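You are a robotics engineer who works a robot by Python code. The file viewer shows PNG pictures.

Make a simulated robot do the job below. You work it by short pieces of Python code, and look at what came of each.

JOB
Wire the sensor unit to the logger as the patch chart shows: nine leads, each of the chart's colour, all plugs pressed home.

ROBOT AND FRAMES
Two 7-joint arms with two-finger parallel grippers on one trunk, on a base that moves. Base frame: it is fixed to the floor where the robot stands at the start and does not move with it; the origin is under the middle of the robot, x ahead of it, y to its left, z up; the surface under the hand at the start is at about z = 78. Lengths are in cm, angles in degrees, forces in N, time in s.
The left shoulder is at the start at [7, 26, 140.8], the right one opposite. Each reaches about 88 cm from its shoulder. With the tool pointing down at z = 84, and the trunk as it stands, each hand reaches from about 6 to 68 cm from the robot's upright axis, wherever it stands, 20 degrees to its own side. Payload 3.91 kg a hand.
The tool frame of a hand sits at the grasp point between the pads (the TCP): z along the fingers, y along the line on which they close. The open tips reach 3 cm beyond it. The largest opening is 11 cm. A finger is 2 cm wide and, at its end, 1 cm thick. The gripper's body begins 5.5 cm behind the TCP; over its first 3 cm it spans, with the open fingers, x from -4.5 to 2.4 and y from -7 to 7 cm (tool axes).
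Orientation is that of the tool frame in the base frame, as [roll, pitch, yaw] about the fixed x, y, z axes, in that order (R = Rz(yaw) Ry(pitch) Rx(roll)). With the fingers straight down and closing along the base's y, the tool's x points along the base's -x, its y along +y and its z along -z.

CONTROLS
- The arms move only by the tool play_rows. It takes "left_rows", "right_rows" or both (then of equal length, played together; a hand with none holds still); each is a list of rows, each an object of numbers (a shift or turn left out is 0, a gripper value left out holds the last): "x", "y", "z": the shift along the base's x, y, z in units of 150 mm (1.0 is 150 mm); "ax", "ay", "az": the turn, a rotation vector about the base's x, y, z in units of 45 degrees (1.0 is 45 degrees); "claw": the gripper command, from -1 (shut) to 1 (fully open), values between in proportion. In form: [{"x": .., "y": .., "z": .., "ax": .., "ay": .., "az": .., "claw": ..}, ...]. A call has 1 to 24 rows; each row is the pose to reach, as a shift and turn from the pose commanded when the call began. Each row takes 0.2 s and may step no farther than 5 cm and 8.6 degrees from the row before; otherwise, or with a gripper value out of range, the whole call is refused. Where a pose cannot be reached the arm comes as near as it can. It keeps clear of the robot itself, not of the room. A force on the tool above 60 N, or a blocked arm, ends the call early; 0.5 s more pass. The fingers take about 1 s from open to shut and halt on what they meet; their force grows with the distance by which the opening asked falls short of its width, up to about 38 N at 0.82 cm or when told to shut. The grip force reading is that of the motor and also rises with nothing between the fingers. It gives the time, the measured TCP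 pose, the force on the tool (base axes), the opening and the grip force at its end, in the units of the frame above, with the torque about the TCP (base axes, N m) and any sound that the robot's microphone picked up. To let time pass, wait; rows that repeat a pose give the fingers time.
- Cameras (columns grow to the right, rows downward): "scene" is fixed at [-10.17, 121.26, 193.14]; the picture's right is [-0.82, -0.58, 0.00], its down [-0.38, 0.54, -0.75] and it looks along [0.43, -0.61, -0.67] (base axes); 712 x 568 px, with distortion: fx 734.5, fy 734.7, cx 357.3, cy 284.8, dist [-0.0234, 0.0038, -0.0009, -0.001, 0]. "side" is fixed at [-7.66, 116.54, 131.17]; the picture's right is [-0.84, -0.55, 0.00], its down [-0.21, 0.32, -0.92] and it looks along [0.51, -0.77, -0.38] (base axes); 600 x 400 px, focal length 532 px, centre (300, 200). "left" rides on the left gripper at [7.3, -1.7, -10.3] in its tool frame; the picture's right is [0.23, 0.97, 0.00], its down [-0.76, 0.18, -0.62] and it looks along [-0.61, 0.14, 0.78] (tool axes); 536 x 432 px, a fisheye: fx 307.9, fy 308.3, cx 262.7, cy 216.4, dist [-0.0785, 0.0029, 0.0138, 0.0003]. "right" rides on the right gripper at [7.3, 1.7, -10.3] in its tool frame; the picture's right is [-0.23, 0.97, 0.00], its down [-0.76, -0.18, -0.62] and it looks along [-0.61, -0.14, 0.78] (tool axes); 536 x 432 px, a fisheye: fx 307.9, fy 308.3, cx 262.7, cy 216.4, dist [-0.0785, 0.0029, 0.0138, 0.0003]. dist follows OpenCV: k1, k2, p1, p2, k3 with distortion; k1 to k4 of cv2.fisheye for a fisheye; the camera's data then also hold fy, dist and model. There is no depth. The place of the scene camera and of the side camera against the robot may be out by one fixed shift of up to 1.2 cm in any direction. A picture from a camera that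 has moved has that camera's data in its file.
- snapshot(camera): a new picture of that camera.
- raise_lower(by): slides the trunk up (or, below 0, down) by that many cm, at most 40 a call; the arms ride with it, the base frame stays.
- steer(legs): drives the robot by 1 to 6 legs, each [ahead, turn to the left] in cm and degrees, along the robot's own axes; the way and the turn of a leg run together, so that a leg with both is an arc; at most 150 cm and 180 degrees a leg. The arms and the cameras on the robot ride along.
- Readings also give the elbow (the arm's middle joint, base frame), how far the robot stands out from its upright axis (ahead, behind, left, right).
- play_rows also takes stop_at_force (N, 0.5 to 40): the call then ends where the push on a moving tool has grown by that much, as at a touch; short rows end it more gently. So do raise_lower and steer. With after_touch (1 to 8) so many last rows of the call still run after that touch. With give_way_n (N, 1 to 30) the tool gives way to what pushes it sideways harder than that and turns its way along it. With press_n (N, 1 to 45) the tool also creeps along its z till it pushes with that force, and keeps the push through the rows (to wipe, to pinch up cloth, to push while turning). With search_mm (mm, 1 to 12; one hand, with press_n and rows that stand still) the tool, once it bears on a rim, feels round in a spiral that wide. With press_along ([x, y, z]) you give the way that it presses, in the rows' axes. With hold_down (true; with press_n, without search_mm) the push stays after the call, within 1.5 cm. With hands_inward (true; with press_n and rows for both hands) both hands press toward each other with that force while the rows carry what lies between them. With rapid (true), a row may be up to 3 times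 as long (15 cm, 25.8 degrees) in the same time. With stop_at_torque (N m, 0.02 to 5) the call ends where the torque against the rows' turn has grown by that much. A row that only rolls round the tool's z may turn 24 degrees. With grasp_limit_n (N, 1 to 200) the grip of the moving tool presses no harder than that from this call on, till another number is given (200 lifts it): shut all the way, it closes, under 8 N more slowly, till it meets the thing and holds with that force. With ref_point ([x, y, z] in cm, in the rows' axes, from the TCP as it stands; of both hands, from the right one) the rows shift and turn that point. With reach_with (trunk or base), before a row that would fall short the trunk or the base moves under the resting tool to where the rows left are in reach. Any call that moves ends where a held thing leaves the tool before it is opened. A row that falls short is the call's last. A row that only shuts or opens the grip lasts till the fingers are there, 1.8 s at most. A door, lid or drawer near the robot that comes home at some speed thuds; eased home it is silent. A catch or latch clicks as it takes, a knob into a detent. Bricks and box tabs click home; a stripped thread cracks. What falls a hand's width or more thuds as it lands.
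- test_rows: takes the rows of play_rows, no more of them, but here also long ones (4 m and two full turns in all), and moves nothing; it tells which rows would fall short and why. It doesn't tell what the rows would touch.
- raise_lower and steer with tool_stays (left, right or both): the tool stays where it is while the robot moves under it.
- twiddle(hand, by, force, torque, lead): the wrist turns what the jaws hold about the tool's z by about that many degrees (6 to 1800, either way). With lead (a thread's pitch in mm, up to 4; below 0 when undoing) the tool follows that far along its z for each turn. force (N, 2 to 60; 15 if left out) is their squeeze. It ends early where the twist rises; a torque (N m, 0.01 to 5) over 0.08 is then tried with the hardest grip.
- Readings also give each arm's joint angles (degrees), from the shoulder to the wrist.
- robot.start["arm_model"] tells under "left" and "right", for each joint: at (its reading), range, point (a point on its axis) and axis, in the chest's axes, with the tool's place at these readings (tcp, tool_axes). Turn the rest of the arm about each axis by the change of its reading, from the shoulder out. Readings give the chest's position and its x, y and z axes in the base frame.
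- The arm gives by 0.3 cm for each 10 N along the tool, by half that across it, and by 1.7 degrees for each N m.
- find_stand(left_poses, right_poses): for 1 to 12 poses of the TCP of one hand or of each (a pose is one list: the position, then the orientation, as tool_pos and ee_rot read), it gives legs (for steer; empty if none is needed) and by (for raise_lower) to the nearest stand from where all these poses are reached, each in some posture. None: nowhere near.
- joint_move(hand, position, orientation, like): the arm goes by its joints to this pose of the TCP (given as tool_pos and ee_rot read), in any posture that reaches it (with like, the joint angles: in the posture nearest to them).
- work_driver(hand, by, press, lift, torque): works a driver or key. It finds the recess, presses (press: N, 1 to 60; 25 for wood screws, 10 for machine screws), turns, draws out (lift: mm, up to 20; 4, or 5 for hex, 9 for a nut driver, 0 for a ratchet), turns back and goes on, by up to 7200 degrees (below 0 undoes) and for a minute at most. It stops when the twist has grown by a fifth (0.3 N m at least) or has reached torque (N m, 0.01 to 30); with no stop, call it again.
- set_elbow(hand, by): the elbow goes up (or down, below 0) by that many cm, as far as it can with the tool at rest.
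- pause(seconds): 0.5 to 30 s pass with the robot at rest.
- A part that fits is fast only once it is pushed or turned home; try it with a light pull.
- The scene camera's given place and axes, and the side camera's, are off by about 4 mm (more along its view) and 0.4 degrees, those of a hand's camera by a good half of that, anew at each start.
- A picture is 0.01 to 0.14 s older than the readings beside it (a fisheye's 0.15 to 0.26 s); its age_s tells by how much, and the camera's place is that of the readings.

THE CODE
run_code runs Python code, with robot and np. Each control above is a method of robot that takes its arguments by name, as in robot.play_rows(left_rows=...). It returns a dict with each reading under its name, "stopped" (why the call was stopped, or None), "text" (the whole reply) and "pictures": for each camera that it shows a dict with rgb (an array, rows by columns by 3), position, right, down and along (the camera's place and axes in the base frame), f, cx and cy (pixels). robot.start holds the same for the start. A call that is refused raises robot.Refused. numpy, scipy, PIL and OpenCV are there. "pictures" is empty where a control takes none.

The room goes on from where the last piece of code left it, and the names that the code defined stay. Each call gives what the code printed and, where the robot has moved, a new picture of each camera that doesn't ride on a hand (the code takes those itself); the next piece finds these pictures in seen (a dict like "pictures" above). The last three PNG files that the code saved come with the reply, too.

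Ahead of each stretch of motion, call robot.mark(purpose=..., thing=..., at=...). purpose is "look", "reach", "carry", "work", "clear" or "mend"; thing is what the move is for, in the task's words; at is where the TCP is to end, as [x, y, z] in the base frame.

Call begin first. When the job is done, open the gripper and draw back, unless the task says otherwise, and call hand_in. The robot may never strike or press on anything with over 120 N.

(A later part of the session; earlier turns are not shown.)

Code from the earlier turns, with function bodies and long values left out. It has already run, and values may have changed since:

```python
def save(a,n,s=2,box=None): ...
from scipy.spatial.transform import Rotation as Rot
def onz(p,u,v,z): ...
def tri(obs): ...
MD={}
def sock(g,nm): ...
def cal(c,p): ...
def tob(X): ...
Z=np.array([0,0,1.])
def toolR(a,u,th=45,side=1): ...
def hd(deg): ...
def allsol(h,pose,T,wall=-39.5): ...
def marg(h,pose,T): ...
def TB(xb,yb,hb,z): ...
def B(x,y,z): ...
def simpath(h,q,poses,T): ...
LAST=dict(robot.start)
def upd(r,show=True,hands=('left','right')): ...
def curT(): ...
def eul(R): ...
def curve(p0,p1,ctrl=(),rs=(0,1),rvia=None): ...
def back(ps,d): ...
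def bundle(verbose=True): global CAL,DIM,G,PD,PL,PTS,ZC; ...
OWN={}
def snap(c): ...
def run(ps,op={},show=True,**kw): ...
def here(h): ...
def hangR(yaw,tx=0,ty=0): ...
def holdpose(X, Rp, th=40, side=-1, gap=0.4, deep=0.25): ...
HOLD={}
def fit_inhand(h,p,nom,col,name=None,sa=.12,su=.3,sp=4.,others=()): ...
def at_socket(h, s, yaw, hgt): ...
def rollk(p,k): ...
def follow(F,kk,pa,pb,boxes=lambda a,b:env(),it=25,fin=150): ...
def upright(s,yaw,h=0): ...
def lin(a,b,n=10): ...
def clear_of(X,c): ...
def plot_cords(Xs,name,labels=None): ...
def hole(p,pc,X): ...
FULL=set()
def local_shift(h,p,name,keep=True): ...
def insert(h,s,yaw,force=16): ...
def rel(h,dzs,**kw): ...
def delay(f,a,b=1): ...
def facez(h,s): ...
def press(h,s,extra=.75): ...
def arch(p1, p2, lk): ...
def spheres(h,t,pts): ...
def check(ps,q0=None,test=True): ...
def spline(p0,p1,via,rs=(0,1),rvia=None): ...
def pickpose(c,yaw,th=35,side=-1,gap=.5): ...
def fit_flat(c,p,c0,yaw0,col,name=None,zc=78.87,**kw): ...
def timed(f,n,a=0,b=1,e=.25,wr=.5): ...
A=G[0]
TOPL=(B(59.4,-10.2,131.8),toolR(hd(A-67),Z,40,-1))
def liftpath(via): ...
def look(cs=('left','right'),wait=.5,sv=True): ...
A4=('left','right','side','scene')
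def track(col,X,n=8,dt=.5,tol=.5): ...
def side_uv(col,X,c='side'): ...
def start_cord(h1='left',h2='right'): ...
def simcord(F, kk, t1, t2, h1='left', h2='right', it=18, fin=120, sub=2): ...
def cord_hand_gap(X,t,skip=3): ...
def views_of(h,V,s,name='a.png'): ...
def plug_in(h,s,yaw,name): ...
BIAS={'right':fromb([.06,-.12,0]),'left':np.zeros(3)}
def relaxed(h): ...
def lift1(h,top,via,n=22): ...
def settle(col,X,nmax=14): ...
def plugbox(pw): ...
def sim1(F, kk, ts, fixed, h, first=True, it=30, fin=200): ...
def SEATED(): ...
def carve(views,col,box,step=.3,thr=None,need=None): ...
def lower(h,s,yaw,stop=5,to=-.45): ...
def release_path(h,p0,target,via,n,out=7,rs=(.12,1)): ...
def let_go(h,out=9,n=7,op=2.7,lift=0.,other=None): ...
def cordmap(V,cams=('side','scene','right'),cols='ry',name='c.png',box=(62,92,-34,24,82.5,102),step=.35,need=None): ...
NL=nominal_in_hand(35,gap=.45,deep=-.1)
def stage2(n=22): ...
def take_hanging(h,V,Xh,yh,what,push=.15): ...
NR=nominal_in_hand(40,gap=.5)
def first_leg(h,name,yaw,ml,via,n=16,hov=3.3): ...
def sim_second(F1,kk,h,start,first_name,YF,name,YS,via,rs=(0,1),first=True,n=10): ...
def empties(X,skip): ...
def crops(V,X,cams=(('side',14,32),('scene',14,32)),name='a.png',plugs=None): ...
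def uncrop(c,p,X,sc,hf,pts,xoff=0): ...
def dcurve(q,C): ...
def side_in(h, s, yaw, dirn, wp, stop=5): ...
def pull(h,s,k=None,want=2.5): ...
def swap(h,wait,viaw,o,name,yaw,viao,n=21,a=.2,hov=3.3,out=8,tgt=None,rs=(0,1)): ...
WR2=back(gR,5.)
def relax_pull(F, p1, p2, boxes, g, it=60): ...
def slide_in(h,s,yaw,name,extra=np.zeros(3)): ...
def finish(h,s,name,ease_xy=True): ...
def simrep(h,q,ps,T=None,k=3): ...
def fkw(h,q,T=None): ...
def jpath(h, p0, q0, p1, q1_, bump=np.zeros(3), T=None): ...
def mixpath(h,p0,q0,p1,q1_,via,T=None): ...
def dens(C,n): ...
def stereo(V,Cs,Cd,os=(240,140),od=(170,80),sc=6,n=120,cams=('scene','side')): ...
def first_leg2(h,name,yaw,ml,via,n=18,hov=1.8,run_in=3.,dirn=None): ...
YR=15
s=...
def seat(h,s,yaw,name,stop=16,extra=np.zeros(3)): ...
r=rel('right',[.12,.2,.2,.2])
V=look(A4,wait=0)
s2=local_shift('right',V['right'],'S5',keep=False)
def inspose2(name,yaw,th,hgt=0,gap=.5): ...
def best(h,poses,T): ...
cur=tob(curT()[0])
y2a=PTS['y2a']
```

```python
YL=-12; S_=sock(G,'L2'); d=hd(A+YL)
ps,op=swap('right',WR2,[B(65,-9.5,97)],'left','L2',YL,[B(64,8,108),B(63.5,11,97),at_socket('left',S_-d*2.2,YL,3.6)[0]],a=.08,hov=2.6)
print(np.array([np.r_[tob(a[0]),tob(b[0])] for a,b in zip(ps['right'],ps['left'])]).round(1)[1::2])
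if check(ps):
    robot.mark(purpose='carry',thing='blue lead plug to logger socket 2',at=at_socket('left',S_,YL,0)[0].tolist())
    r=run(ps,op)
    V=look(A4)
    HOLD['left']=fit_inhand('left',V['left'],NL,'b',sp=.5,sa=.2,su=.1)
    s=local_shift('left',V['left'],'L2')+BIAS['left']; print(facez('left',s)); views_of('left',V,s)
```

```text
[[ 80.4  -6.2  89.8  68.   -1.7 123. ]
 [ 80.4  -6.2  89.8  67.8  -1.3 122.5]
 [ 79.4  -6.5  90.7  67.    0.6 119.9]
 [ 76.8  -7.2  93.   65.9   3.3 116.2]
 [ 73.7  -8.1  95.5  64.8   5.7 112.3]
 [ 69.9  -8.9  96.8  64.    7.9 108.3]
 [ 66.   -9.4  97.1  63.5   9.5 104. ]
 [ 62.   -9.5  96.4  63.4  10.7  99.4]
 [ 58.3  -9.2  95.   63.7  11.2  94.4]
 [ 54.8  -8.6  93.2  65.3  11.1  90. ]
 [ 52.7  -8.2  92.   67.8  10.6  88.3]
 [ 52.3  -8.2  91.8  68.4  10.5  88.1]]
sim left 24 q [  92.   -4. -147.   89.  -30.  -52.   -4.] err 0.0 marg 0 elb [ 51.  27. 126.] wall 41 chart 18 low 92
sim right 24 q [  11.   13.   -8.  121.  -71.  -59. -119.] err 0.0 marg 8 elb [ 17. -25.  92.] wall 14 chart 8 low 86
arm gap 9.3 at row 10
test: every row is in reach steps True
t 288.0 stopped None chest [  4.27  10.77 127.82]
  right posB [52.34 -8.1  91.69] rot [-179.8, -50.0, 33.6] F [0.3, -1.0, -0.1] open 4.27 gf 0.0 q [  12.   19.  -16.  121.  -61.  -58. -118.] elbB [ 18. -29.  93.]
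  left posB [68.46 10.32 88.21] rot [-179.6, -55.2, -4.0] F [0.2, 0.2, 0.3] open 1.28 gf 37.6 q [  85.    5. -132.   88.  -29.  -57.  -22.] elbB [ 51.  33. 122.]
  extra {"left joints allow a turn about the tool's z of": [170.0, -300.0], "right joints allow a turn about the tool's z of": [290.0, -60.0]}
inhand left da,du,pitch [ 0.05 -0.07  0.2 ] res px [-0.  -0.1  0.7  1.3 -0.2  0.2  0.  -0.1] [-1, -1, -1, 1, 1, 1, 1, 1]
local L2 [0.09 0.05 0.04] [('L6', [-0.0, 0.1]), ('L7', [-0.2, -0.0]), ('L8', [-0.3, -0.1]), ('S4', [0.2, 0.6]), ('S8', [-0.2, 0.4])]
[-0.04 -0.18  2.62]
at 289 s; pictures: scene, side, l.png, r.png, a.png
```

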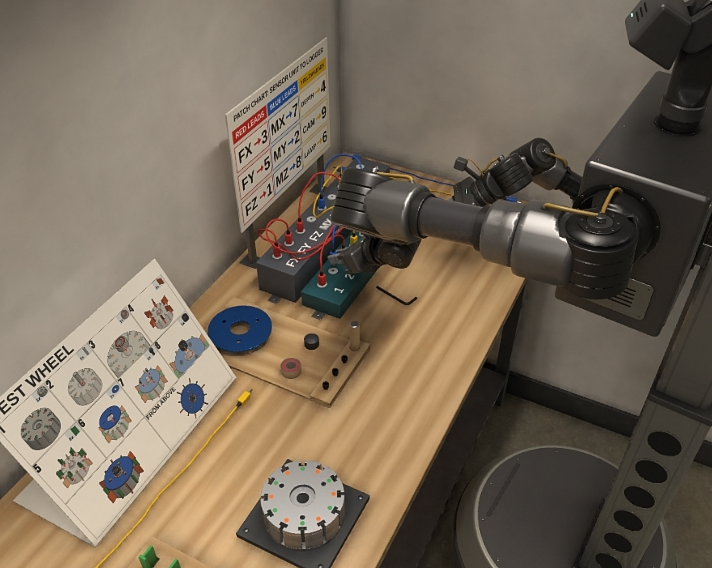

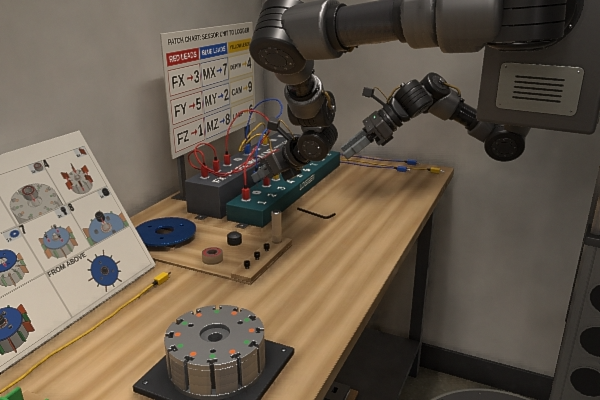

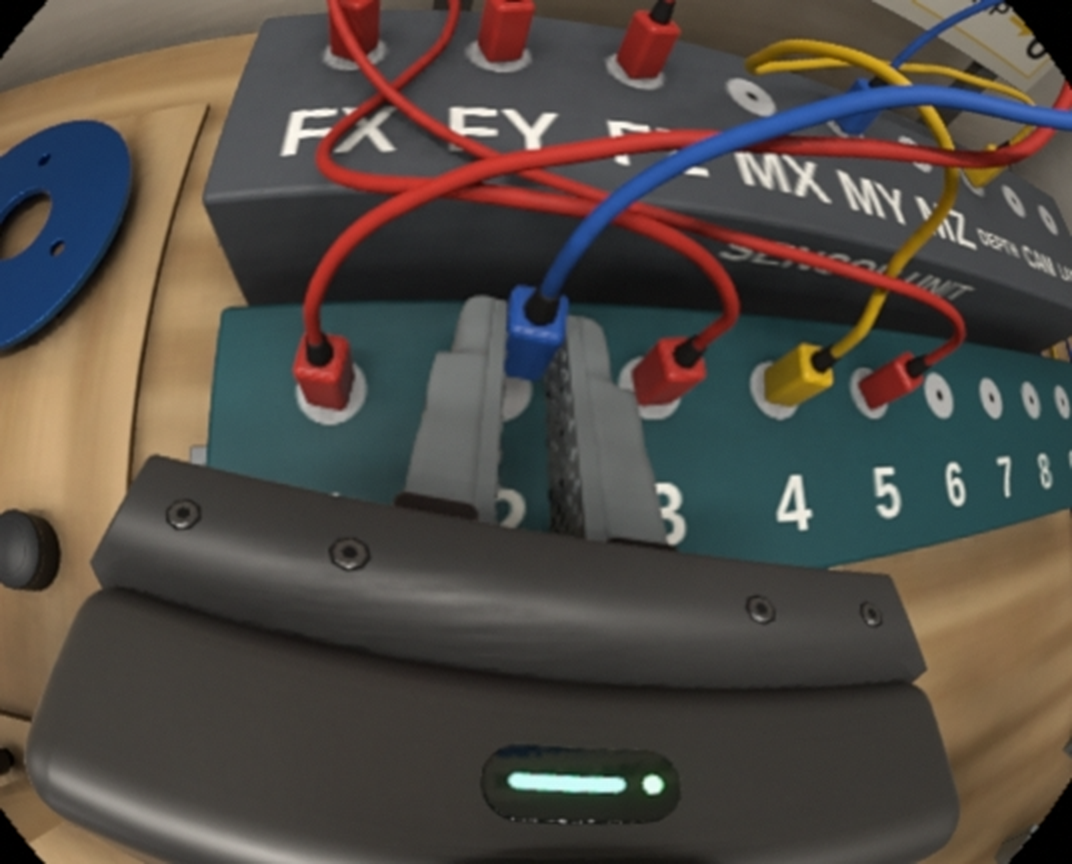

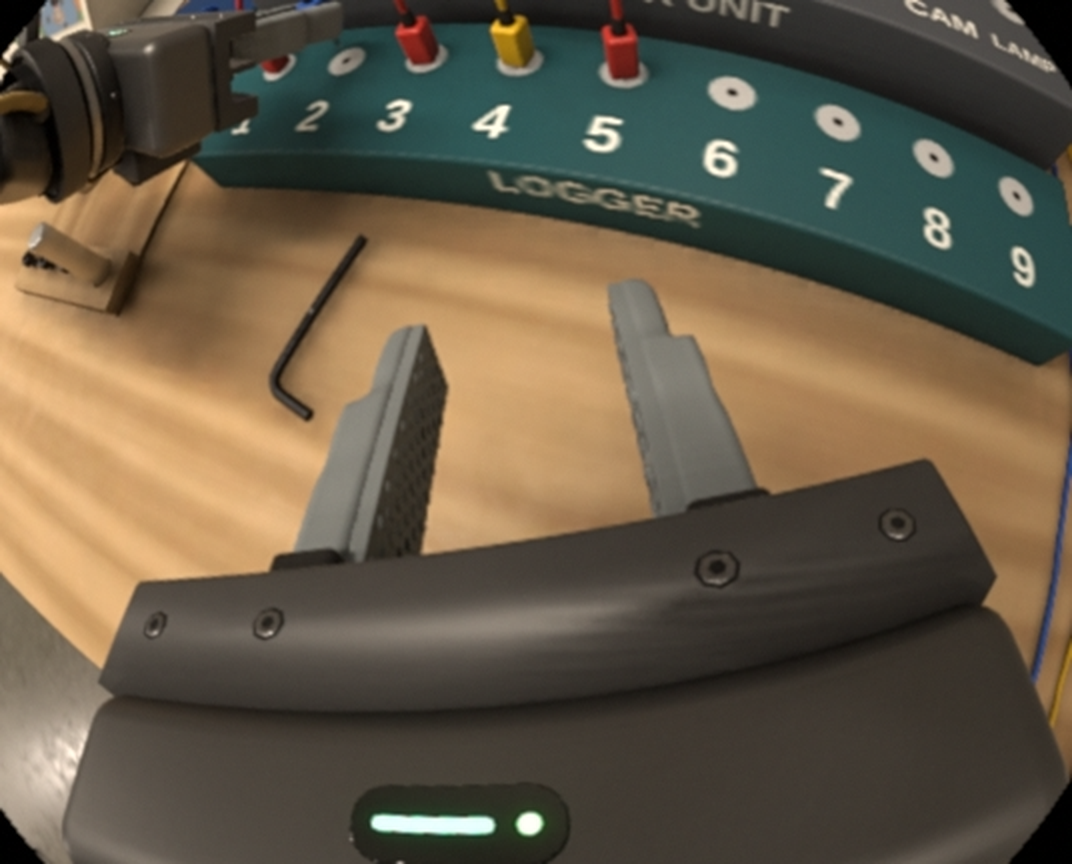

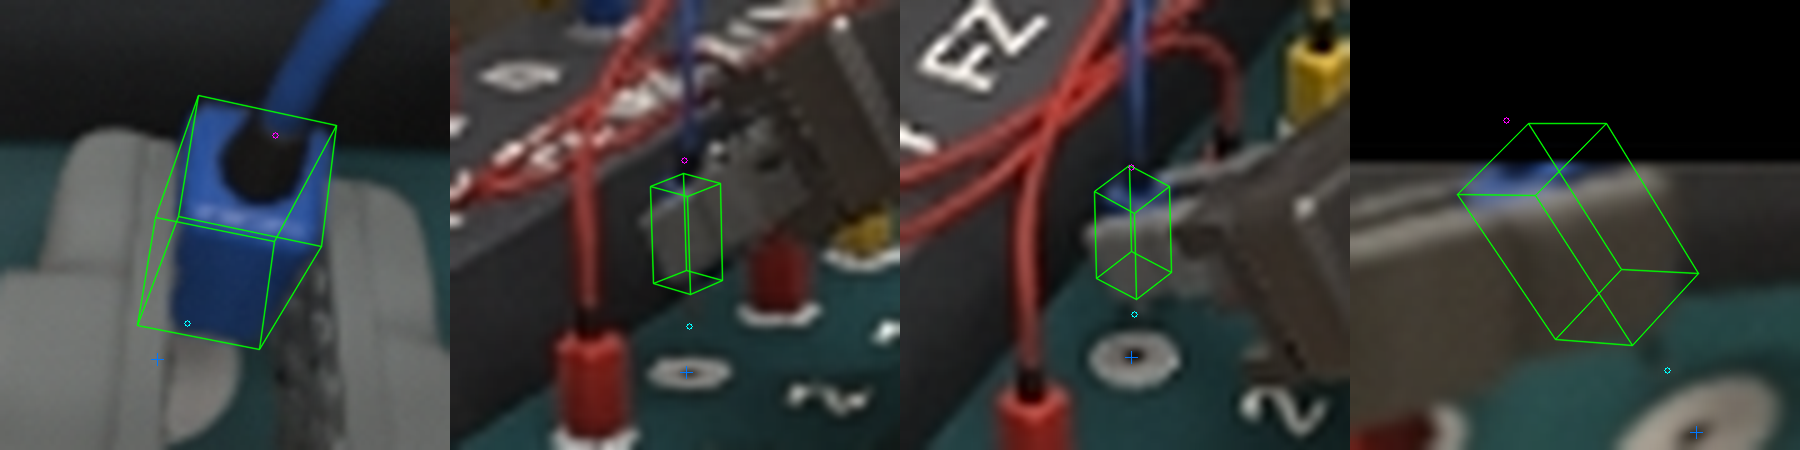

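```python
def pull(h,s,k=None,want=3.):
    k=k or (16.5 if s[0]>77.5 else 20.); F=LAST[h+'_contact_force'][2]; d=(F+want)/k
    r=rel(h,[d*.55,d,d,d]); print('pull: face',facez(h,s),'F',r.get(h+'_mean force'),r[h+'_contact_force'],'heard',r.get('heard')); return r
robot.mark(purpose='work',thing='blue lead plug in logger socket 2',at=at_socket('left',s,YL,0)[0].tolist())
ok=seat('left',s,YL,'L2',stop=14,extra=hd(A+90)*.03-hd(A)*.03)
```

```text
seat: face [-0.03 -0.04 -0.15] F [2.1, -1.2, 1.0] heard snap | stopped in row 8 (left hand): the force on the tool changed by as much as was asked; the commanded pose now lies on the row's line, as far along as the tool got
pull: face [-0.02 -0.05 -0.15] F [4.42, -3.06, -3.88] [5.2, -2.9, -4.5] heard None
held
at 292 s; pictures: scene, side
```

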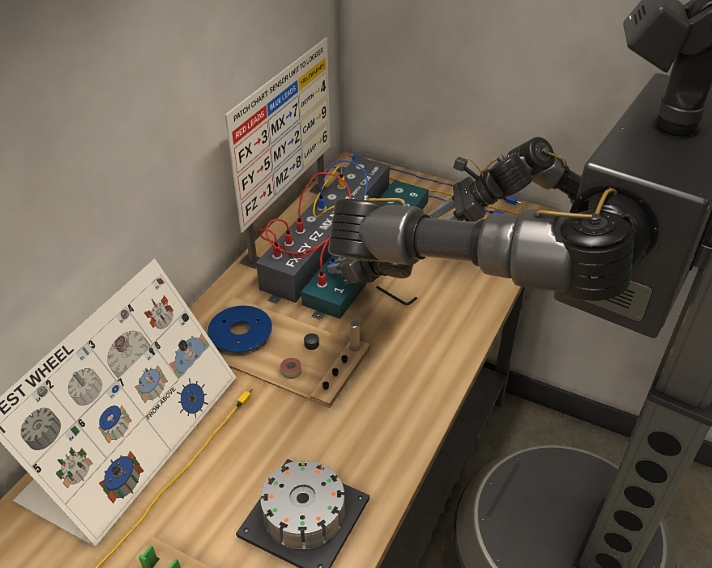

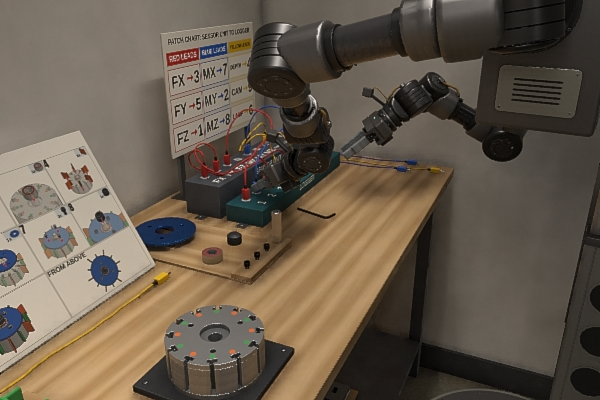

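```python
V={c:snap(c) for c in('scene','side')}
save(V['scene']['rgb'],'sc.png',4,(0,240,380,568)); save(V['side']['rgb'],'sd.png',4,(0,110,320,400))
cy,yy=fit_flat('scene',V['scene'],PTS['y2a'],A-90,'y','a.png',zc=78.8)
```

```text
flat [70.14 48.46 78.8 ] yawB -91.6 res 0.24
at 292 s; pictures: sc.png, sd.png, a.png
```

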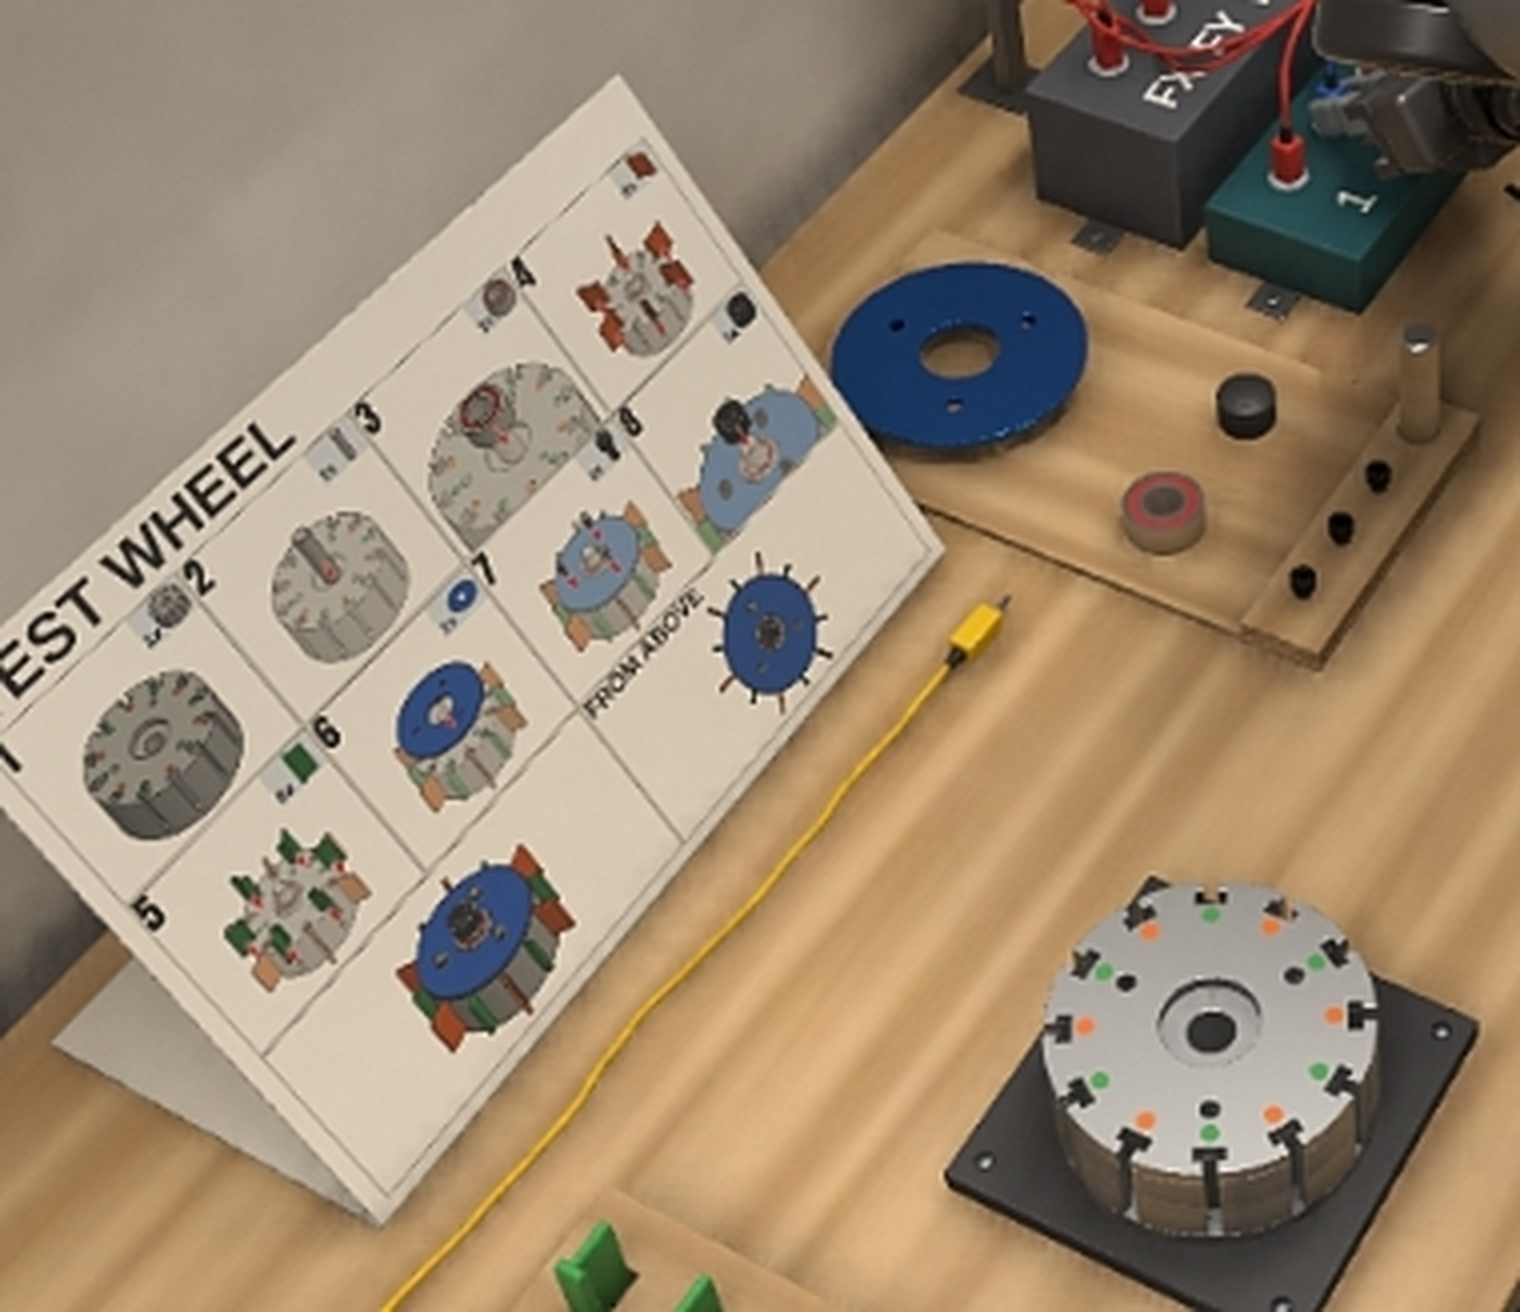

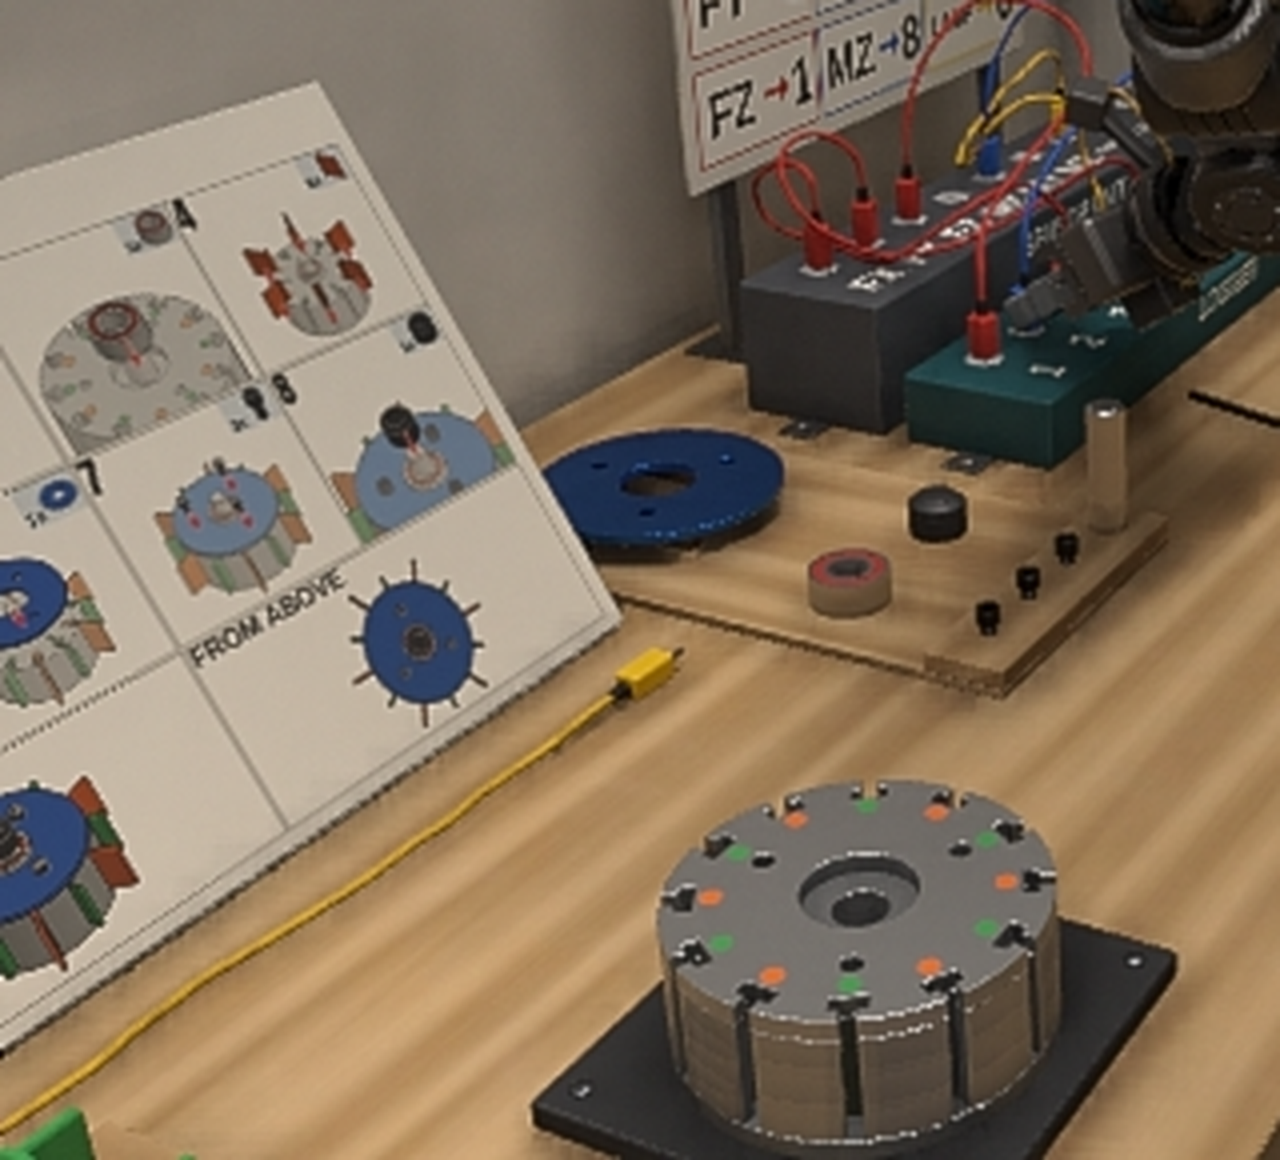

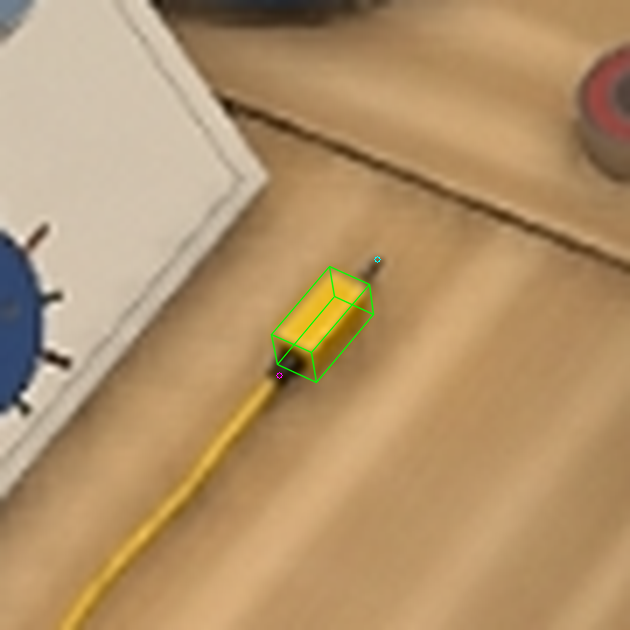

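```python
ps_,pd_=cal('scene',V['scene']),cal('side',V['side'])
us=lambda x,y:((x+.5)/4-.5,(y+.5)/4-.5+240); ud=lambda x,y:((x+.5)/4-.5,(y+.5)/4-.5+110)
for n,a,b in(('LR',(944,551),(621,622)),('UR',(619,74),(317,80)),('wheel top c',(1210,1022),(860,888)),('green',(607,1222),(78,1108))):
    X,e=tri([(ps_,*us(*a)),(pd_,*ud(*b))]); print(n,tob(X),e)
for n,a,z in(('LL',(382,1222),78.3),('cord end',(385,1310),78.3),('tray2 corner',(610,1190),78.5),('plate',(947,1180),78.5),('plate',(1152,878),79),('tray edge',(1000,535),78.3),('green2',(707,1278),82)):
    print(n,tob(onz(ps_,*us(*a),z)))
```

```text
LR [74.7  44.59 78.61] [0.0, 0.0]
UR [ 89.53  44.59 104.72] [0.03, 0.03]
wheel top c [46.21 65.75 85.48] [0.03, 0.03]
green [63.74 83.77 83.72] [0.02, 0.02]
LL [74.97 86.25 78.3 ]
cord end [72.17 89.21 78.3 ]
tray2 corner [67.27 80.74 78.5 ]
plate [54.84 73.83 78.5 ]
plate [54.77 57.05 79.  ]
tray edge [72.92 42.16 78.3 ]
green2 [59.52 83.28 82.  ]
at 292 s; pictures: none, as the robot has not moved
```

```python
cc,yw=cy,yy
g=pickpose(cc,yw,gap=.45); pre=back(g,6)
psl,opl,t=let_go('left',9,6,lift=1.5)
print(check({'left':psl})); q1=dict(check.q)
o=allsol('left',pre,curT()); print(o[np.argsort(-o[:,7])][:6].round(0))
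o=allsol('left',g,curT()); print(o.round(0))
for p in((66,46,136),(62,44,136),(60,40,137),(62,48,136)):
    print(p,[round(marg('left',(B(*p),toolR(hd(A+ps),Z,th,-1)),curT())) for ps,th in((-90,40),(-90,25),(-110,40),(-75,40))])
```

```text
sim left 9 q [  74.   18. -106.  108.  -51.  -74.  -27.] err 0.0 marg 18 elb [ 50.  41. 116.] wall 50 chart 20 low 89
arm gap 11.6 at row 4
test: every row is in reach steps True
True
[[  56.   25.   51.   20.  -22.  -98. -106.   17.   44.   51.  110.   63.   62.  102.]
 [  59.   23.   43.   20.   21.  -98. -144.   17.   46.   49.  112.   66.   59.  104.]
 [  55.   25.   51.   21.  -20.  -99. -108.   16.   44.   51.  110.   63.   62.  102.]
 [  58.   22.   44.   21.   20.  -99. -142.   16.   46.   49.  111.   66.   59.  104.]
 [  59.   23.   43.   18.   23.  -97. -146.   16.   46.   49.  112.   66.   59.  105.]
 [  56.   26.   51.   18.  -23.  -97. -105.   16.   44.   51.  111.   63.   62.  102.]]
[[  57.   22.   47.   11.    9.  -88. -134.    9.   45.   49.  111.   65.   57.  100.]
 [  58.   23.   47.    9.    9.  -87. -134.    7.   46.   49.  111.   65.   57.  100.]
 [  56.   22.   48.   14.    8.  -89. -132.   12.   45.   49.  110.   65.   57.  100.]
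 [  58.   24.   47.    7.    7.  -86. -132.    5.   46.   50.  112.   65.   57.  100.]
 [  56.   21.   48.   15.    6.  -90. -130.   13.   45.   48.  110.   64.   57.  100.]
 [  59.   24.   47.    6.    6.  -85. -130.    4.   46.   50.  112.   65.   57.  100.]
 [  55.   21.   48.   16.    4.  -90. -129.   14.   45.   48.  110.   64.   57.  100.]
 [  59.   25.   47.    5.    4.  -85. -129.    3.   45.   50.  112.   64.   58.  100.]
 [  55.   21.   48.   16.    2.  -91. -128.   14.   45.   48.  109.   64.   57.   99.]
 [  59.   25.   47.    5.    2.  -84. -128.    3.   45.   51.  112.   64.   58.  100.]
 [  55.   21.   48.   16.    1.  -91. -126.   14.   45.   48.  109.   64.   57.   99.]
 [  59.   25.   47.    5.    1.  -84. -126.    3.   45.   51.  112.   64.   58.  100.]
 [  55.   21.   48.   16.   -1.  -91. -124.   14.   45.   49.  109.   64.   57.   99.]
 [  59.   25.   47.    5.   -1.  -84. -124.    3.   45.   51.  112.   64.   58.  100.]
 [  55.   22.   48.   16.   -3.  -91. -123.   14.   45.   49.  109.   64.   58.   99.]
 [  58.   25.   47.    5.   -3.  -84. -123.    3.   45.   51.  112.   64.   58.  100.]
 [  55.   22.   48.   16.   -4.  -90. -122.   14.   45.   49.  109.   64.   58.   99.]
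 [  58.   25.   47.    5.   -4.  -85. -122.    3.   45.   51.  112.   64.   58.  100.]
 [  55.   22.   48.   15.   -6.  -90. -120.   13.   45.   49.  109.   64.   58.   99.]
 [  58.   25.   47.    6.   -6.  -85. -120.    4.   45.   51.  111.   64.   58.  100.]
 [  55.   23.   48.   14.   -8.  -89. -119.   12.   45.   49.  110.   64.   58.   99.]
 [  57.   25.   47.    7.   -8.  -86. -119.    5.   45.   51.  111.   64.   58.   99.]
 [  56.   24.   48.   11.   -9.  -88. -117.    9.   45.   50.  110.   64.   58.   99.]
 [  56.   24.   48.   10.   -9.  -87. -117.    8.   45.   50.  110.   64.   58.   99.]
 [  65.   30. -134.   12.   -9.   75.   46.   10.   46.   50.  111.   65.   58.  101.]
 [  65.   30. -134.   11.   -9.   76.   46.    9.   45.   49.  111.   65.   58.  101.]
 [  66.   31. -135.   14.   -8.   74.   48.   12.   46.   50.  112.   65.   58.  101.]
 [  63.   28. -134.    7.   -7.   78.   48.    5.   45.   49.  110.   65.   58.  101.]
 [  66.   31. -135.   15.   -6.   74.   50.   12.   45.   50.  112.   65.   58.  101.]
 [  63.   28. -134.    6.   -6.   78.   50.    4.   45.   48.  110.   65.   58.  101.]
 [  66.   31. -136.   16.   -4.   73.   51.   11.   45.   50.  112.   65.   59.  101.]
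 [  62.   28. -134.    5.   -4.   79.   51.    3.   45.   48.  110.   64.   58.  101.]
 [  66.   32. -136.   16.   -2.   73.   52.   11.   45.   51.  112.   65.   59.  101.]
 [  62.   28. -134.    5.   -2.   79.   52.    3.   45.   48.  109.   64.   58.  101.]
 [  66.   32. -137.   16.   -1.   73.   54.   10.   45.   51.  112.   64.   59.  101.]
 [  62.   28. -135.    5.   -1.   79.   54.    3.   45.   48.  109.   64.   58.  101.]
 [  66.   32. -137.   16.    1.   73.   56.   10.   45.   51.  112.   64.   59.  101.]
 [  62.   28. -135.    5.    1.   79.   56.    3.   45.   49.  109.   64.   58.  100.]
 [  66.   32. -138.   16.    3.   73.   57.    9.   45.   51.  112.   64.   59.  101.]
 [  62.   28. -135.    5.    3.   79.   57.    3.   45.   49.  109.   64.   59.  100.]
 [  66.   32. -138.   16.    4.   73.   58.    9.   45.   51.  112.   64.   59.  101.]
 [  62.   29. -135.    5.    4.   79.   58.    3.   45.   49.  109.   64.   59.  100.]
 [  65.   32. -138.   15.    6.   74.   60.    9.   45.   51.  111.   64.   59.  101.]
 [  62.   29. -136.    6.    6.   78.   60.    4.   45.   49.  109.   64.   59.  100.]
 [  65.   31. -138.   14.    8.   74.   62.    9.   45.   51.  111.   64.   59.  101.]
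 [  62.   29. -136.    7.    8.   78.   62.    5.   45.   49.  110.   64.   59.  100.]
 [  64.   31. -138.   12.    9.   75.   63.    9.   45.   50.  111.   64.   59.  100.]
 [  64.   31. -138.   12.    9.   75.   63.    9.   45.   50.  111.   64.   59.  100.]]
(66, 46, 136) [10, 4, 7, 13]
(62, 44, 136) [9, -1, 11, 18]
(60, 40, 137) [16, 7, 9, 20]
(62, 48, 136) [9, -1, 11, 17]
at 292 s; pictures: scene, side
```

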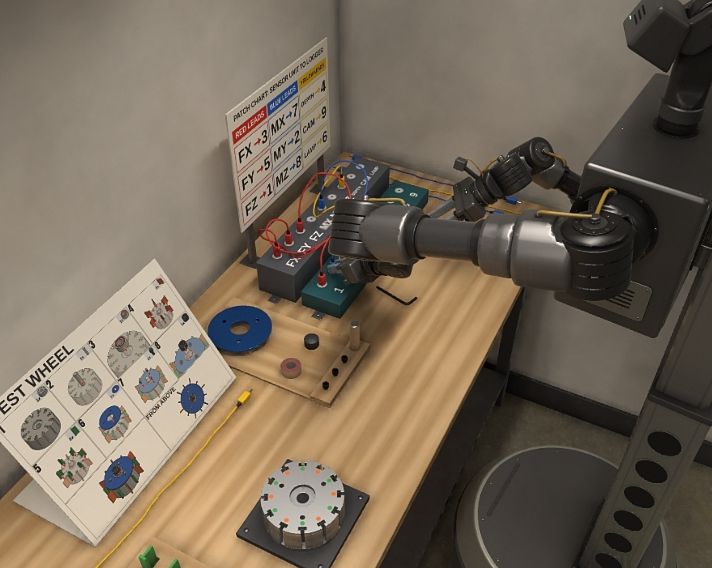

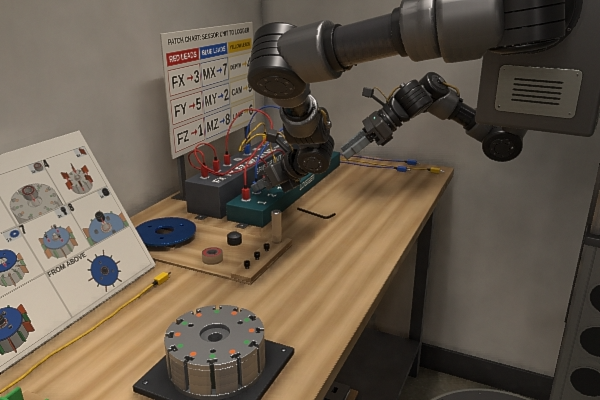

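```python
for hb in(-14,-17):
    T=TB(cur[0],cur[1],hb,127.8)
    o=allsol('left',g,T); o=o[o[:,2]<0]; print(hb,'g',o[np.argsort(-o[:,7])][:2].round(0))
    for p in((66,46,136),(62,44,136),(60,40,137)):
        out=[]
        for ps,th in((-90,40),(-75,40),(-75,50),(-60,45)):
            o=allsol('left',(B(*p),toolR(hd(A+ps),Z,th,-1)),T); o=o[o[:,2]<0] if len(o) else o; out.append(o[np.argmax(o[:,7])][:8].round(0).astype(int).tolist() if len(o) else None)
        print(p,out)
    print('TOPL',marg('left',TOPL,T),'WR2',marg('right',WR2,T),'S9',[round(marg('right',inspose2('S9',y,40),T)) for y in(-15,-5,5,15)],'L6',[round(marg('left',inspose2('L6',y,35),T)) for y in(-45,-35,-25,-15)])
```

```text
-14 g [[  67.   45. -120.   29.  -34.   62.   22.   27.   48.   52.  115.   68.   58.  103.]
 [  67.   45. -121.   30.  -33.   62.   24.   26.   48.   52.  115.   68.   58.  103.]]
(66, 46, 136) [[-29, 134, -7, 61, 70, 86, 144, 13], [-12, 134, 0, 82, -16, 70, 87, 13], [-9, 128, -1, 84, -6, 68, 94, 19], [-3, 130, -1, 91, -18, 55, 99, 17]]
(62, 44, 136) [[-10, 135, -1, 86, -16, 77, 76, 12], [-3, 133, 0, 93, -22, 65, 87, 14], [0, 126, -1, 94, -16, 63, 92, 21], [5, 129, -2, 101, -23, 50, 100, 18]]
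(60, 40, 137) [[-6, 137, 0, 93, -9, 73, 87, 10], [0, 136, -2, 100, -13, 61, 98, 11], [3, 128, -1, 101, -12, 58, 99, 19], [7, 132, -1, 108, -19, 46, 108, 15]]
TOPL 30.99025114925294 WR2 28.94288297552947 S9 [32, 35, 34, 26] L6 [32, 29, 25, 21]
-17 g [[  66.   51. -115.   33.  -37.   59.   20.   31.   49.   53.  116.   68.   58.  104.]
 [  66.   51. -116.   34.  -36.   59.   21.   31.   49.   53.  116.   68.   58.  104.]]
(66, 46, 136) [[-23, 133, -16, 64, 71, 84, 142, 13], [-7, 131, 0, 83, -30, 69, 78, 16], [-3, 124, -1, 84, -23, 68, 84, 23], [3, 126, -2, 92, -30, 54, 93, 21]]
(62, 44, 136) [[-5, 133, -1, 86, -32, 76, 66, 14], [2, 130, -1, 94, -33, 64, 81, 17], [7, 122, -1, 95, -30, 62, 84, 25], [12, 123, 0, 102, -37, 49, 94, 24]]
(60, 40, 137) [[-1, 134, -1, 95, -21, 72, 80, 13], [5, 132, -1, 101, -26, 60, 92, 15], [10, 123, 0, 103, -25, 58, 93, 24], [14, 128, -2, 109, -28, 46, 105, 19]]
TOPL 34.18325984105141 WR2 31.505540580439288 S9 [24, 25, 22, -1] L6 [36, 33, 30, 25]
at 292 s; pictures: none, as the robot has not moved
```

```python
T=TB(cur[0],cur[1],-15.5,127.8)
o=allsol('left',g,T); o=o[o[:,2]<0]; qg=o[np.argmax(o[:,7])][:7]; print(qg.round(0))
rng=MD['left']['rng']
def trace(h,q,ps,T):
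    o=simpath(h,np.array(q,float),ps,T); Q=np.array([x[0] for x in o]); r_=MD[h]['rng']
    return Q,max(x[1] for x in o),np.minimum(Q-r_[:,0],r_[:,1]-Q).min()
for p in((66,45,137),(63,42,137)):
  for ps_ in(-90,-70,-50):
    for th in(45,60,75,90):
        top=(B(*p),toolR(hd(A+ps_),Z,th,-1)); f=curve(g,top,[g[0]+Z*25]); Q,e,m=trace('left',qg,[f(k/12) for k in range(1,13)],T)
        f2=curve(top,TOPL); Q2,e2,m2=trace('left',Q[-1],[f2(k/10) for k in range(1,11)],T)
        print(p,ps_,th,'err %.1f marg %d best %d'%(e,m,marg('left',top,T)),Q[-1].round(0).astype(int),'| %.1f %d'%(e2,m2),Q2[-1].round(0).astype(int))
```

```text
[  67.   48. -118.   31.  -36.   61.   21.]
(66, 45, 137) -90 45 err 1.1 marg 0 best 15 [ 151   50 -147   62  -84   75   24] | 0.0 0 [123  10 -94  87 -57  12 128]
(66, 45, 137) -90 60 err 0.0 marg 0 best 27 [ 148   54 -147   59  -79   88   25] | 0.0 1 [120  10 -87  86 -63   9 125]
(66, 45, 137) -90 75 err 0.0 marg 0 best 34 [ 136   64 -122   58  -84   84   26] | 0.0 0 [111   8 -71  82 -78   0 118]
(66, 45, 137) -90 90 err 0.0 marg 0 best 37 [101  71 -66  61 -84  74  37] | 0.0 0 [107   6 -64  81 -84  -5 116]
(66, 45, 137) -70 45 err 0.0 marg 0 best 25 [ 151   63 -122   74  -84   49   56] | 0.0 7 [ 126   10 -100   88  -52   14  130]
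(66, 45, 137) -70 60 err 0.0 marg 0 best 37 [126  74 -83  78 -84  43  60] | 0.0 8 [118  10 -84  85 -66   7 123]
(66, 45, 137) -70 75 err 0.0 marg 24 best 47 [109  83 -73  87 -59  48  73] | 0.0 16 [117  10 -83  85 -68   6 123]
(66, 45, 137) -70 90 err 0.0 marg 33 best 50 [ 84  91 -65  94 -18  51  92] | 0.0 11 [114   9 -77  84 -73   3 120]
(66, 45, 137) -50 45 err 0.0 marg 0 best 28 [ 146   71 -104   89  -84   28   83] | 0.0 5 [125  10 -97  87 -55  13 129]
(66, 45, 137) -50 60 err 0.0 marg 7 best 39 [114  80 -65  96 -77  23  87] | 0.0 9 [114   9 -78  84 -72   4 121]
(66, 45, 137) -50 75 err 0.0 marg 35 best 38 [ 98  91 -61 105 -49  25  93] | 0.0 9 [113   9 -75  83 -74   2 120]
(66, 45, 137) -50 90 err 0.0 marg 34 best 35 [ 79  98 -62 110 -13  23  98] | 0.0 5 [111   8 -71  82 -78   0 118]
(63, 42, 137) -90 45 err 0.0 marg 0 best 20 [ 154   55 -138   72  -84   68   35] | 0.0 5 [125  10 -98  88 -53  13 129]
(63, 42, 137) -90 60 err 0.0 marg 0 best 32 [ 142   66 -115   73  -84   67   40] | 0.0 10 [122  10 -92  86 -59  11 126]
(63, 42, 137) -90 75 err 0.0 marg 8 best 42 [120  76 -87  79 -71  67  54] | 0.0 16 [117  10 -83  85 -67   7 123]
(63, 42, 137) -90 90 err 0.0 marg 20 best 46 [ 73  83 -47  88 -35  69  82] | 0.0 6 [111   8 -72  82 -77   0 118]
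(63, 42, 137) -70 45 err 0.0 marg 0 best 27 [ 148   68 -110   87  -84   43   68] | 0.0 7 [126  10 -99  88 -53  13 130]
(63, 42, 137) -70 60 err 0.0 marg 5 best 39 [122  78 -76  92 -78  41  73] | 0.0 12 [118  10 -84  85 -67   7 123]
(63, 42, 137) -70 75 err 0.0 marg 28 best 43 [106  87 -70  99 -50  44  84] | 0.0 16 [117  10 -83  85 -68   6 123]
(63, 42, 137) -70 90 err 0.0 marg 34 best 41 [ 86  94 -67 104 -13  45  97] | 0.0 11 [114   9 -78  84 -72   4 121]
(63, 42, 137) -50 45 err 0.0 marg 0 best 29 [ 146   72 -100  100  -83   27   94] | 0.0 6 [125  10 -97  87 -55  13 129]
(63, 42, 137) -50 60 err 0.0 marg 9 best 34 [113  82 -62 107 -75  22  97] | 0.0 8 [114   9 -77  84 -73   3 120]
(63, 42, 137) -50 75 err 0.0 marg 29 best 30 [ 97  93 -59 114 -46  20 100] | 0.0 8 [112   9 -74  83 -75   2 119]
(63, 42, 137) -50 90 err 0.0 marg 25 best 26 [ 79 100 -61 119 -12  17 101] | 0.0 4 [110   8 -70  82 -79  -1 118]
at 292 s; pictures: none, as the robot has not moved
```

```python
psl,opl,t=let_go('left',9,6,lift=2.)
robot.mark(purpose='clear',thing='blue lead plug in logger socket 2',at=t[0].tolist())
r=run({'left':psl},{'left':opl})
robot.mark(purpose='reach',thing='yellow lead (LAMP to 6), first plug',at=g[0].tolist())
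r=upd(robot.steer(legs=[[0,-9.5]],tool_stays='both')); OWN.clear(); print(r['stopped'])
print(tob(curT()[0]),np.degrees(np.arctan2(curT()[1][1,0],curT()[1][0,0]))-A)
qpre=simpath('left',qg,[g,pre],curT())[-1][0]
ps={'left':timed(mixpath('left',here('left'),LAST['left_joint angles'],pre,qpre,[B(60,24,99),B(65,44,97)]),22,e=.2,wr=.8)}
print(np.array([np.r_[tob(p[0]),eul(p[1])] for p in ps['left']]).round(0)[::2]); simrep('left',LAST['left_joint angles'],ps['left']); print(check(ps))
```

```text
t 294.8 stopped None chest [  4.22  10.77 127.41]
  left posB [61.2  12.34 92.7 ] rot [-179.9, -54.7, -3.8] F [0.5, 0.0, 0.2] open 2.66 gf 0.1 q [  71.   18. -100.  108.  -58.  -75.  -26.] elbB [ 49.  41. 115.]
  extra {"left joints allow a turn about the tool's z of": [200.0, -360.0]}
t 297.4 stopped None chest [  4.21  10.8  127.43]
  left posB [61.15 12.19 92.51] rot [-179.5, -54.9, -4.5] F [0.7, 0.5, 0.0] open 2.66 gf 0.1 q [ 50.  28. -69. 115. -80. -86. -28.] elbB [ 48.  41. 106.]
  right posB [52.31 -8.11 91.7 ] rot [-179.9, -50.0, 33.7] F [-0.5, 0.5, -0.7] open 4.27 gf 0.1 q [  19.   12.  -23.  113.  -62.  -58. -123.] elbB [ 16. -26.  93.]
None
[  4.21  10.8  127.43] -15.766168744897417
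[[  61.   12.   93. -180.  -55.   -4.]
 [  61.   14.   94.  179.  -48.   -1.]
 [  60.   18.   96.  178.  -35.    7.]
 [  60.   23.   99.  177.  -22.   16.]
 [  60.   28.  100.  178.  -11.   28.]
 [  61.   33.  100.  179.   -1.   40.]
 [  63.   38.   99.  180.    7.   54.]
 [  65.   43.   97. -180.   15.   67.]
 [  67.   48.   94. -180.   22.   81.]
 [  69.   52.   89. -180.   31.   92.]
 [  70.   53.   86.  180.   35.   97.]]
[[  49.   28.  -67.  115.  -80.  -86.  -29.    0.   48.   41.  105.]
 [  15.   -9.    9.  122.  -70.  -99. -114.    0.   29.   25.   92.]
 [  17.    7.   -7.  125.   -0. -115. -150.    2.   32.   34.   92.]
 [  40.   48.  -69.  130.   84. -115. -153.    9.   43.   54.  107.]
 [  20.   49.  -42.  127.   84. -115. -151.   13.   36.   57.  104.]
 [  45.  -23.  103.  102.  -84. -115.  -90.   12.   39.   16.  101.]
 [  -5.  -10.   29.  110.   29. -115. -147.   36.   16.   29.   90.]
 [  45.   25.   59.   45.   -1. -112. -128.    0.   47.   45.  105.]]
sim left 22 q [  45.   25.   59.   45.   -1. -112. -128.] err 77.2 marg 0 elb [ 47.  45. 105.] wall 52 chart 14 low 83
arm gap 11.9 at row 0
test: left hand would fall short: row 7, 8, 9, 10, 11, 12, 13, 14, 15, 16, 17, 18, 19, 20, 21, 22 (row 7: joint 6 at its end (1 is at the shoulder); short by 2.6 cm and 8.0 degrees; another posture of the arm reaches the last pose; with reach_with the robot looks for a place from which the rows are in rea steps True
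False
at 297 s; pictures: scene, side
```

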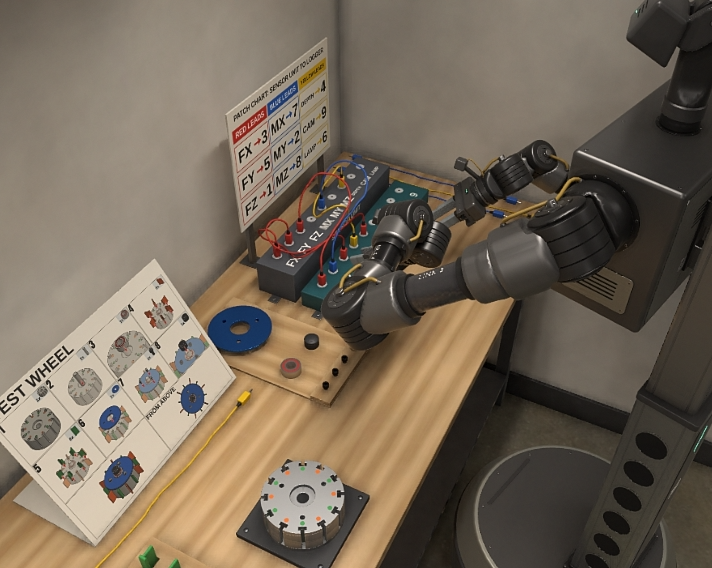

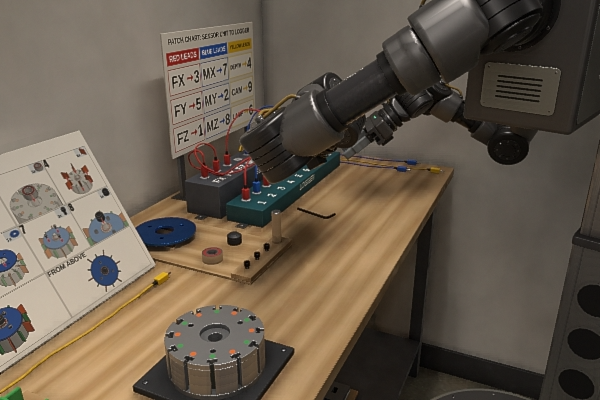

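```python
q0=np.array(LAST['left_joint angles'],float)
def jbez(h,p0,q0,p1,q1_,qm,T=None):
    a,b=fkw(h,q0,T),fkw(h,q1_,T)
    e0=(p0[0]-a[0],Rot.from_matrix(p0[1]@a[1].T).as_rotvec()); e1=(p1[0]-b[0],Rot.from_matrix(p1[1]@b[1].T).as_rotvec())
    def f(s):
        p,R=fkw(h,np.array(q0)*(1-s)+np.array(q1_)*s+4*s*(1-s)*np.array(qm),T)
        return p+e0[0]*(1-s)+e1[0]*s,Rot.from_rotvec(e0[1]*(1-s)+e1[1]*s).as_matrix()@R
    return f
print(q0,qpre)
for qm in([0]*7,[8,0,0,8,0,0,0],[12,-3,0,12,0,0,0],[14,-5,-5,14,5,0,0]):
    ps={'left':timed(jbez('left',here('left'),q0,pre,qpre,qm),22,e=.2,wr=.8)}
    print(qm,np.array([tob(p[0]) for p in ps['left']]).round(0)[1::3].tolist()); print(check(ps))
```

```text
[ 49.5  28.1 -68.9 114.7 -79.6 -86.1 -27.5] [  74.58   52.68 -123.24   34.52  -40.6    63.49   18.03]
[0, 0, 0, 0, 0, 0, 0] [[61.0, 13.0, 92.0], [61.0, 16.0, 84.0], [61.0, 23.0, 78.0], [62.0, 29.0, 75.0], [64.0, 36.0, 75.0], [67.0, 45.0, 78.0], [70.0, 52.0, 85.0]]
sim left 22 q [  71.   47. -120.   20.  -54.   69.    4.] err 0.0 marg 3 elb [ 50.  52. 117.] wall 52 chart 14 low 81
arm gap 11.9 at row 0
test: every row is in reach steps True
True
[8, 0, 0, 8, 0, 0, 0] [[61.0, 12.0, 92.0], [63.0, 15.0, 87.0], [64.0, 20.0, 84.0], [65.0, 26.0, 81.0], [67.0, 33.0, 81.0], [70.0, 42.0, 82.0], [70.0, 52.0, 86.0]]
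sim left 22 q [  71.   46. -120.   20.  -54.   70.    4.] err 0.0 marg 0 elb [ 50.  51. 117.] wall 52 chart 13 low 85
arm gap 11.9 at row 0
test: every row is in reach steps True
True
[12, -3, 0, 12, 0, 0, 0] [[61.0, 12.0, 92.0], [63.0, 13.0, 89.0], [64.0, 16.0, 87.0], [66.0, 22.0, 85.0], [69.0, 30.0, 84.0], [71.0, 41.0, 84.0], [70.0, 52.0, 86.0]]
sim left 22 q [  71.   46. -121.   20.  -54.   70.    4.] err 0.0 marg 0 elb [ 50.  51. 117.] wall 52 chart 13 low 87
arm gap 11.8 at row 0
test: every row is in reach steps True
True
[14, -5, -5, 14, 5, 0, 0] [[61.0, 12.0, 92.0], [62.0, 11.0, 89.0], [63.0, 14.0, 86.0], [66.0, 21.0, 84.0], [69.0, 29.0, 84.0], [71.0, 41.0, 84.0], [70.0, 52.0, 86.0]]
sim left 22 q [  71.   46. -121.   19.  -54.   70.    4.] err 0.0 marg 0 elb [ 50.  51. 117.] wall 51 chart 13 low 87
arm gap 11.3 at row 2
test: every row is in reach steps False
False
at 297 s; pictures: scene, side
```

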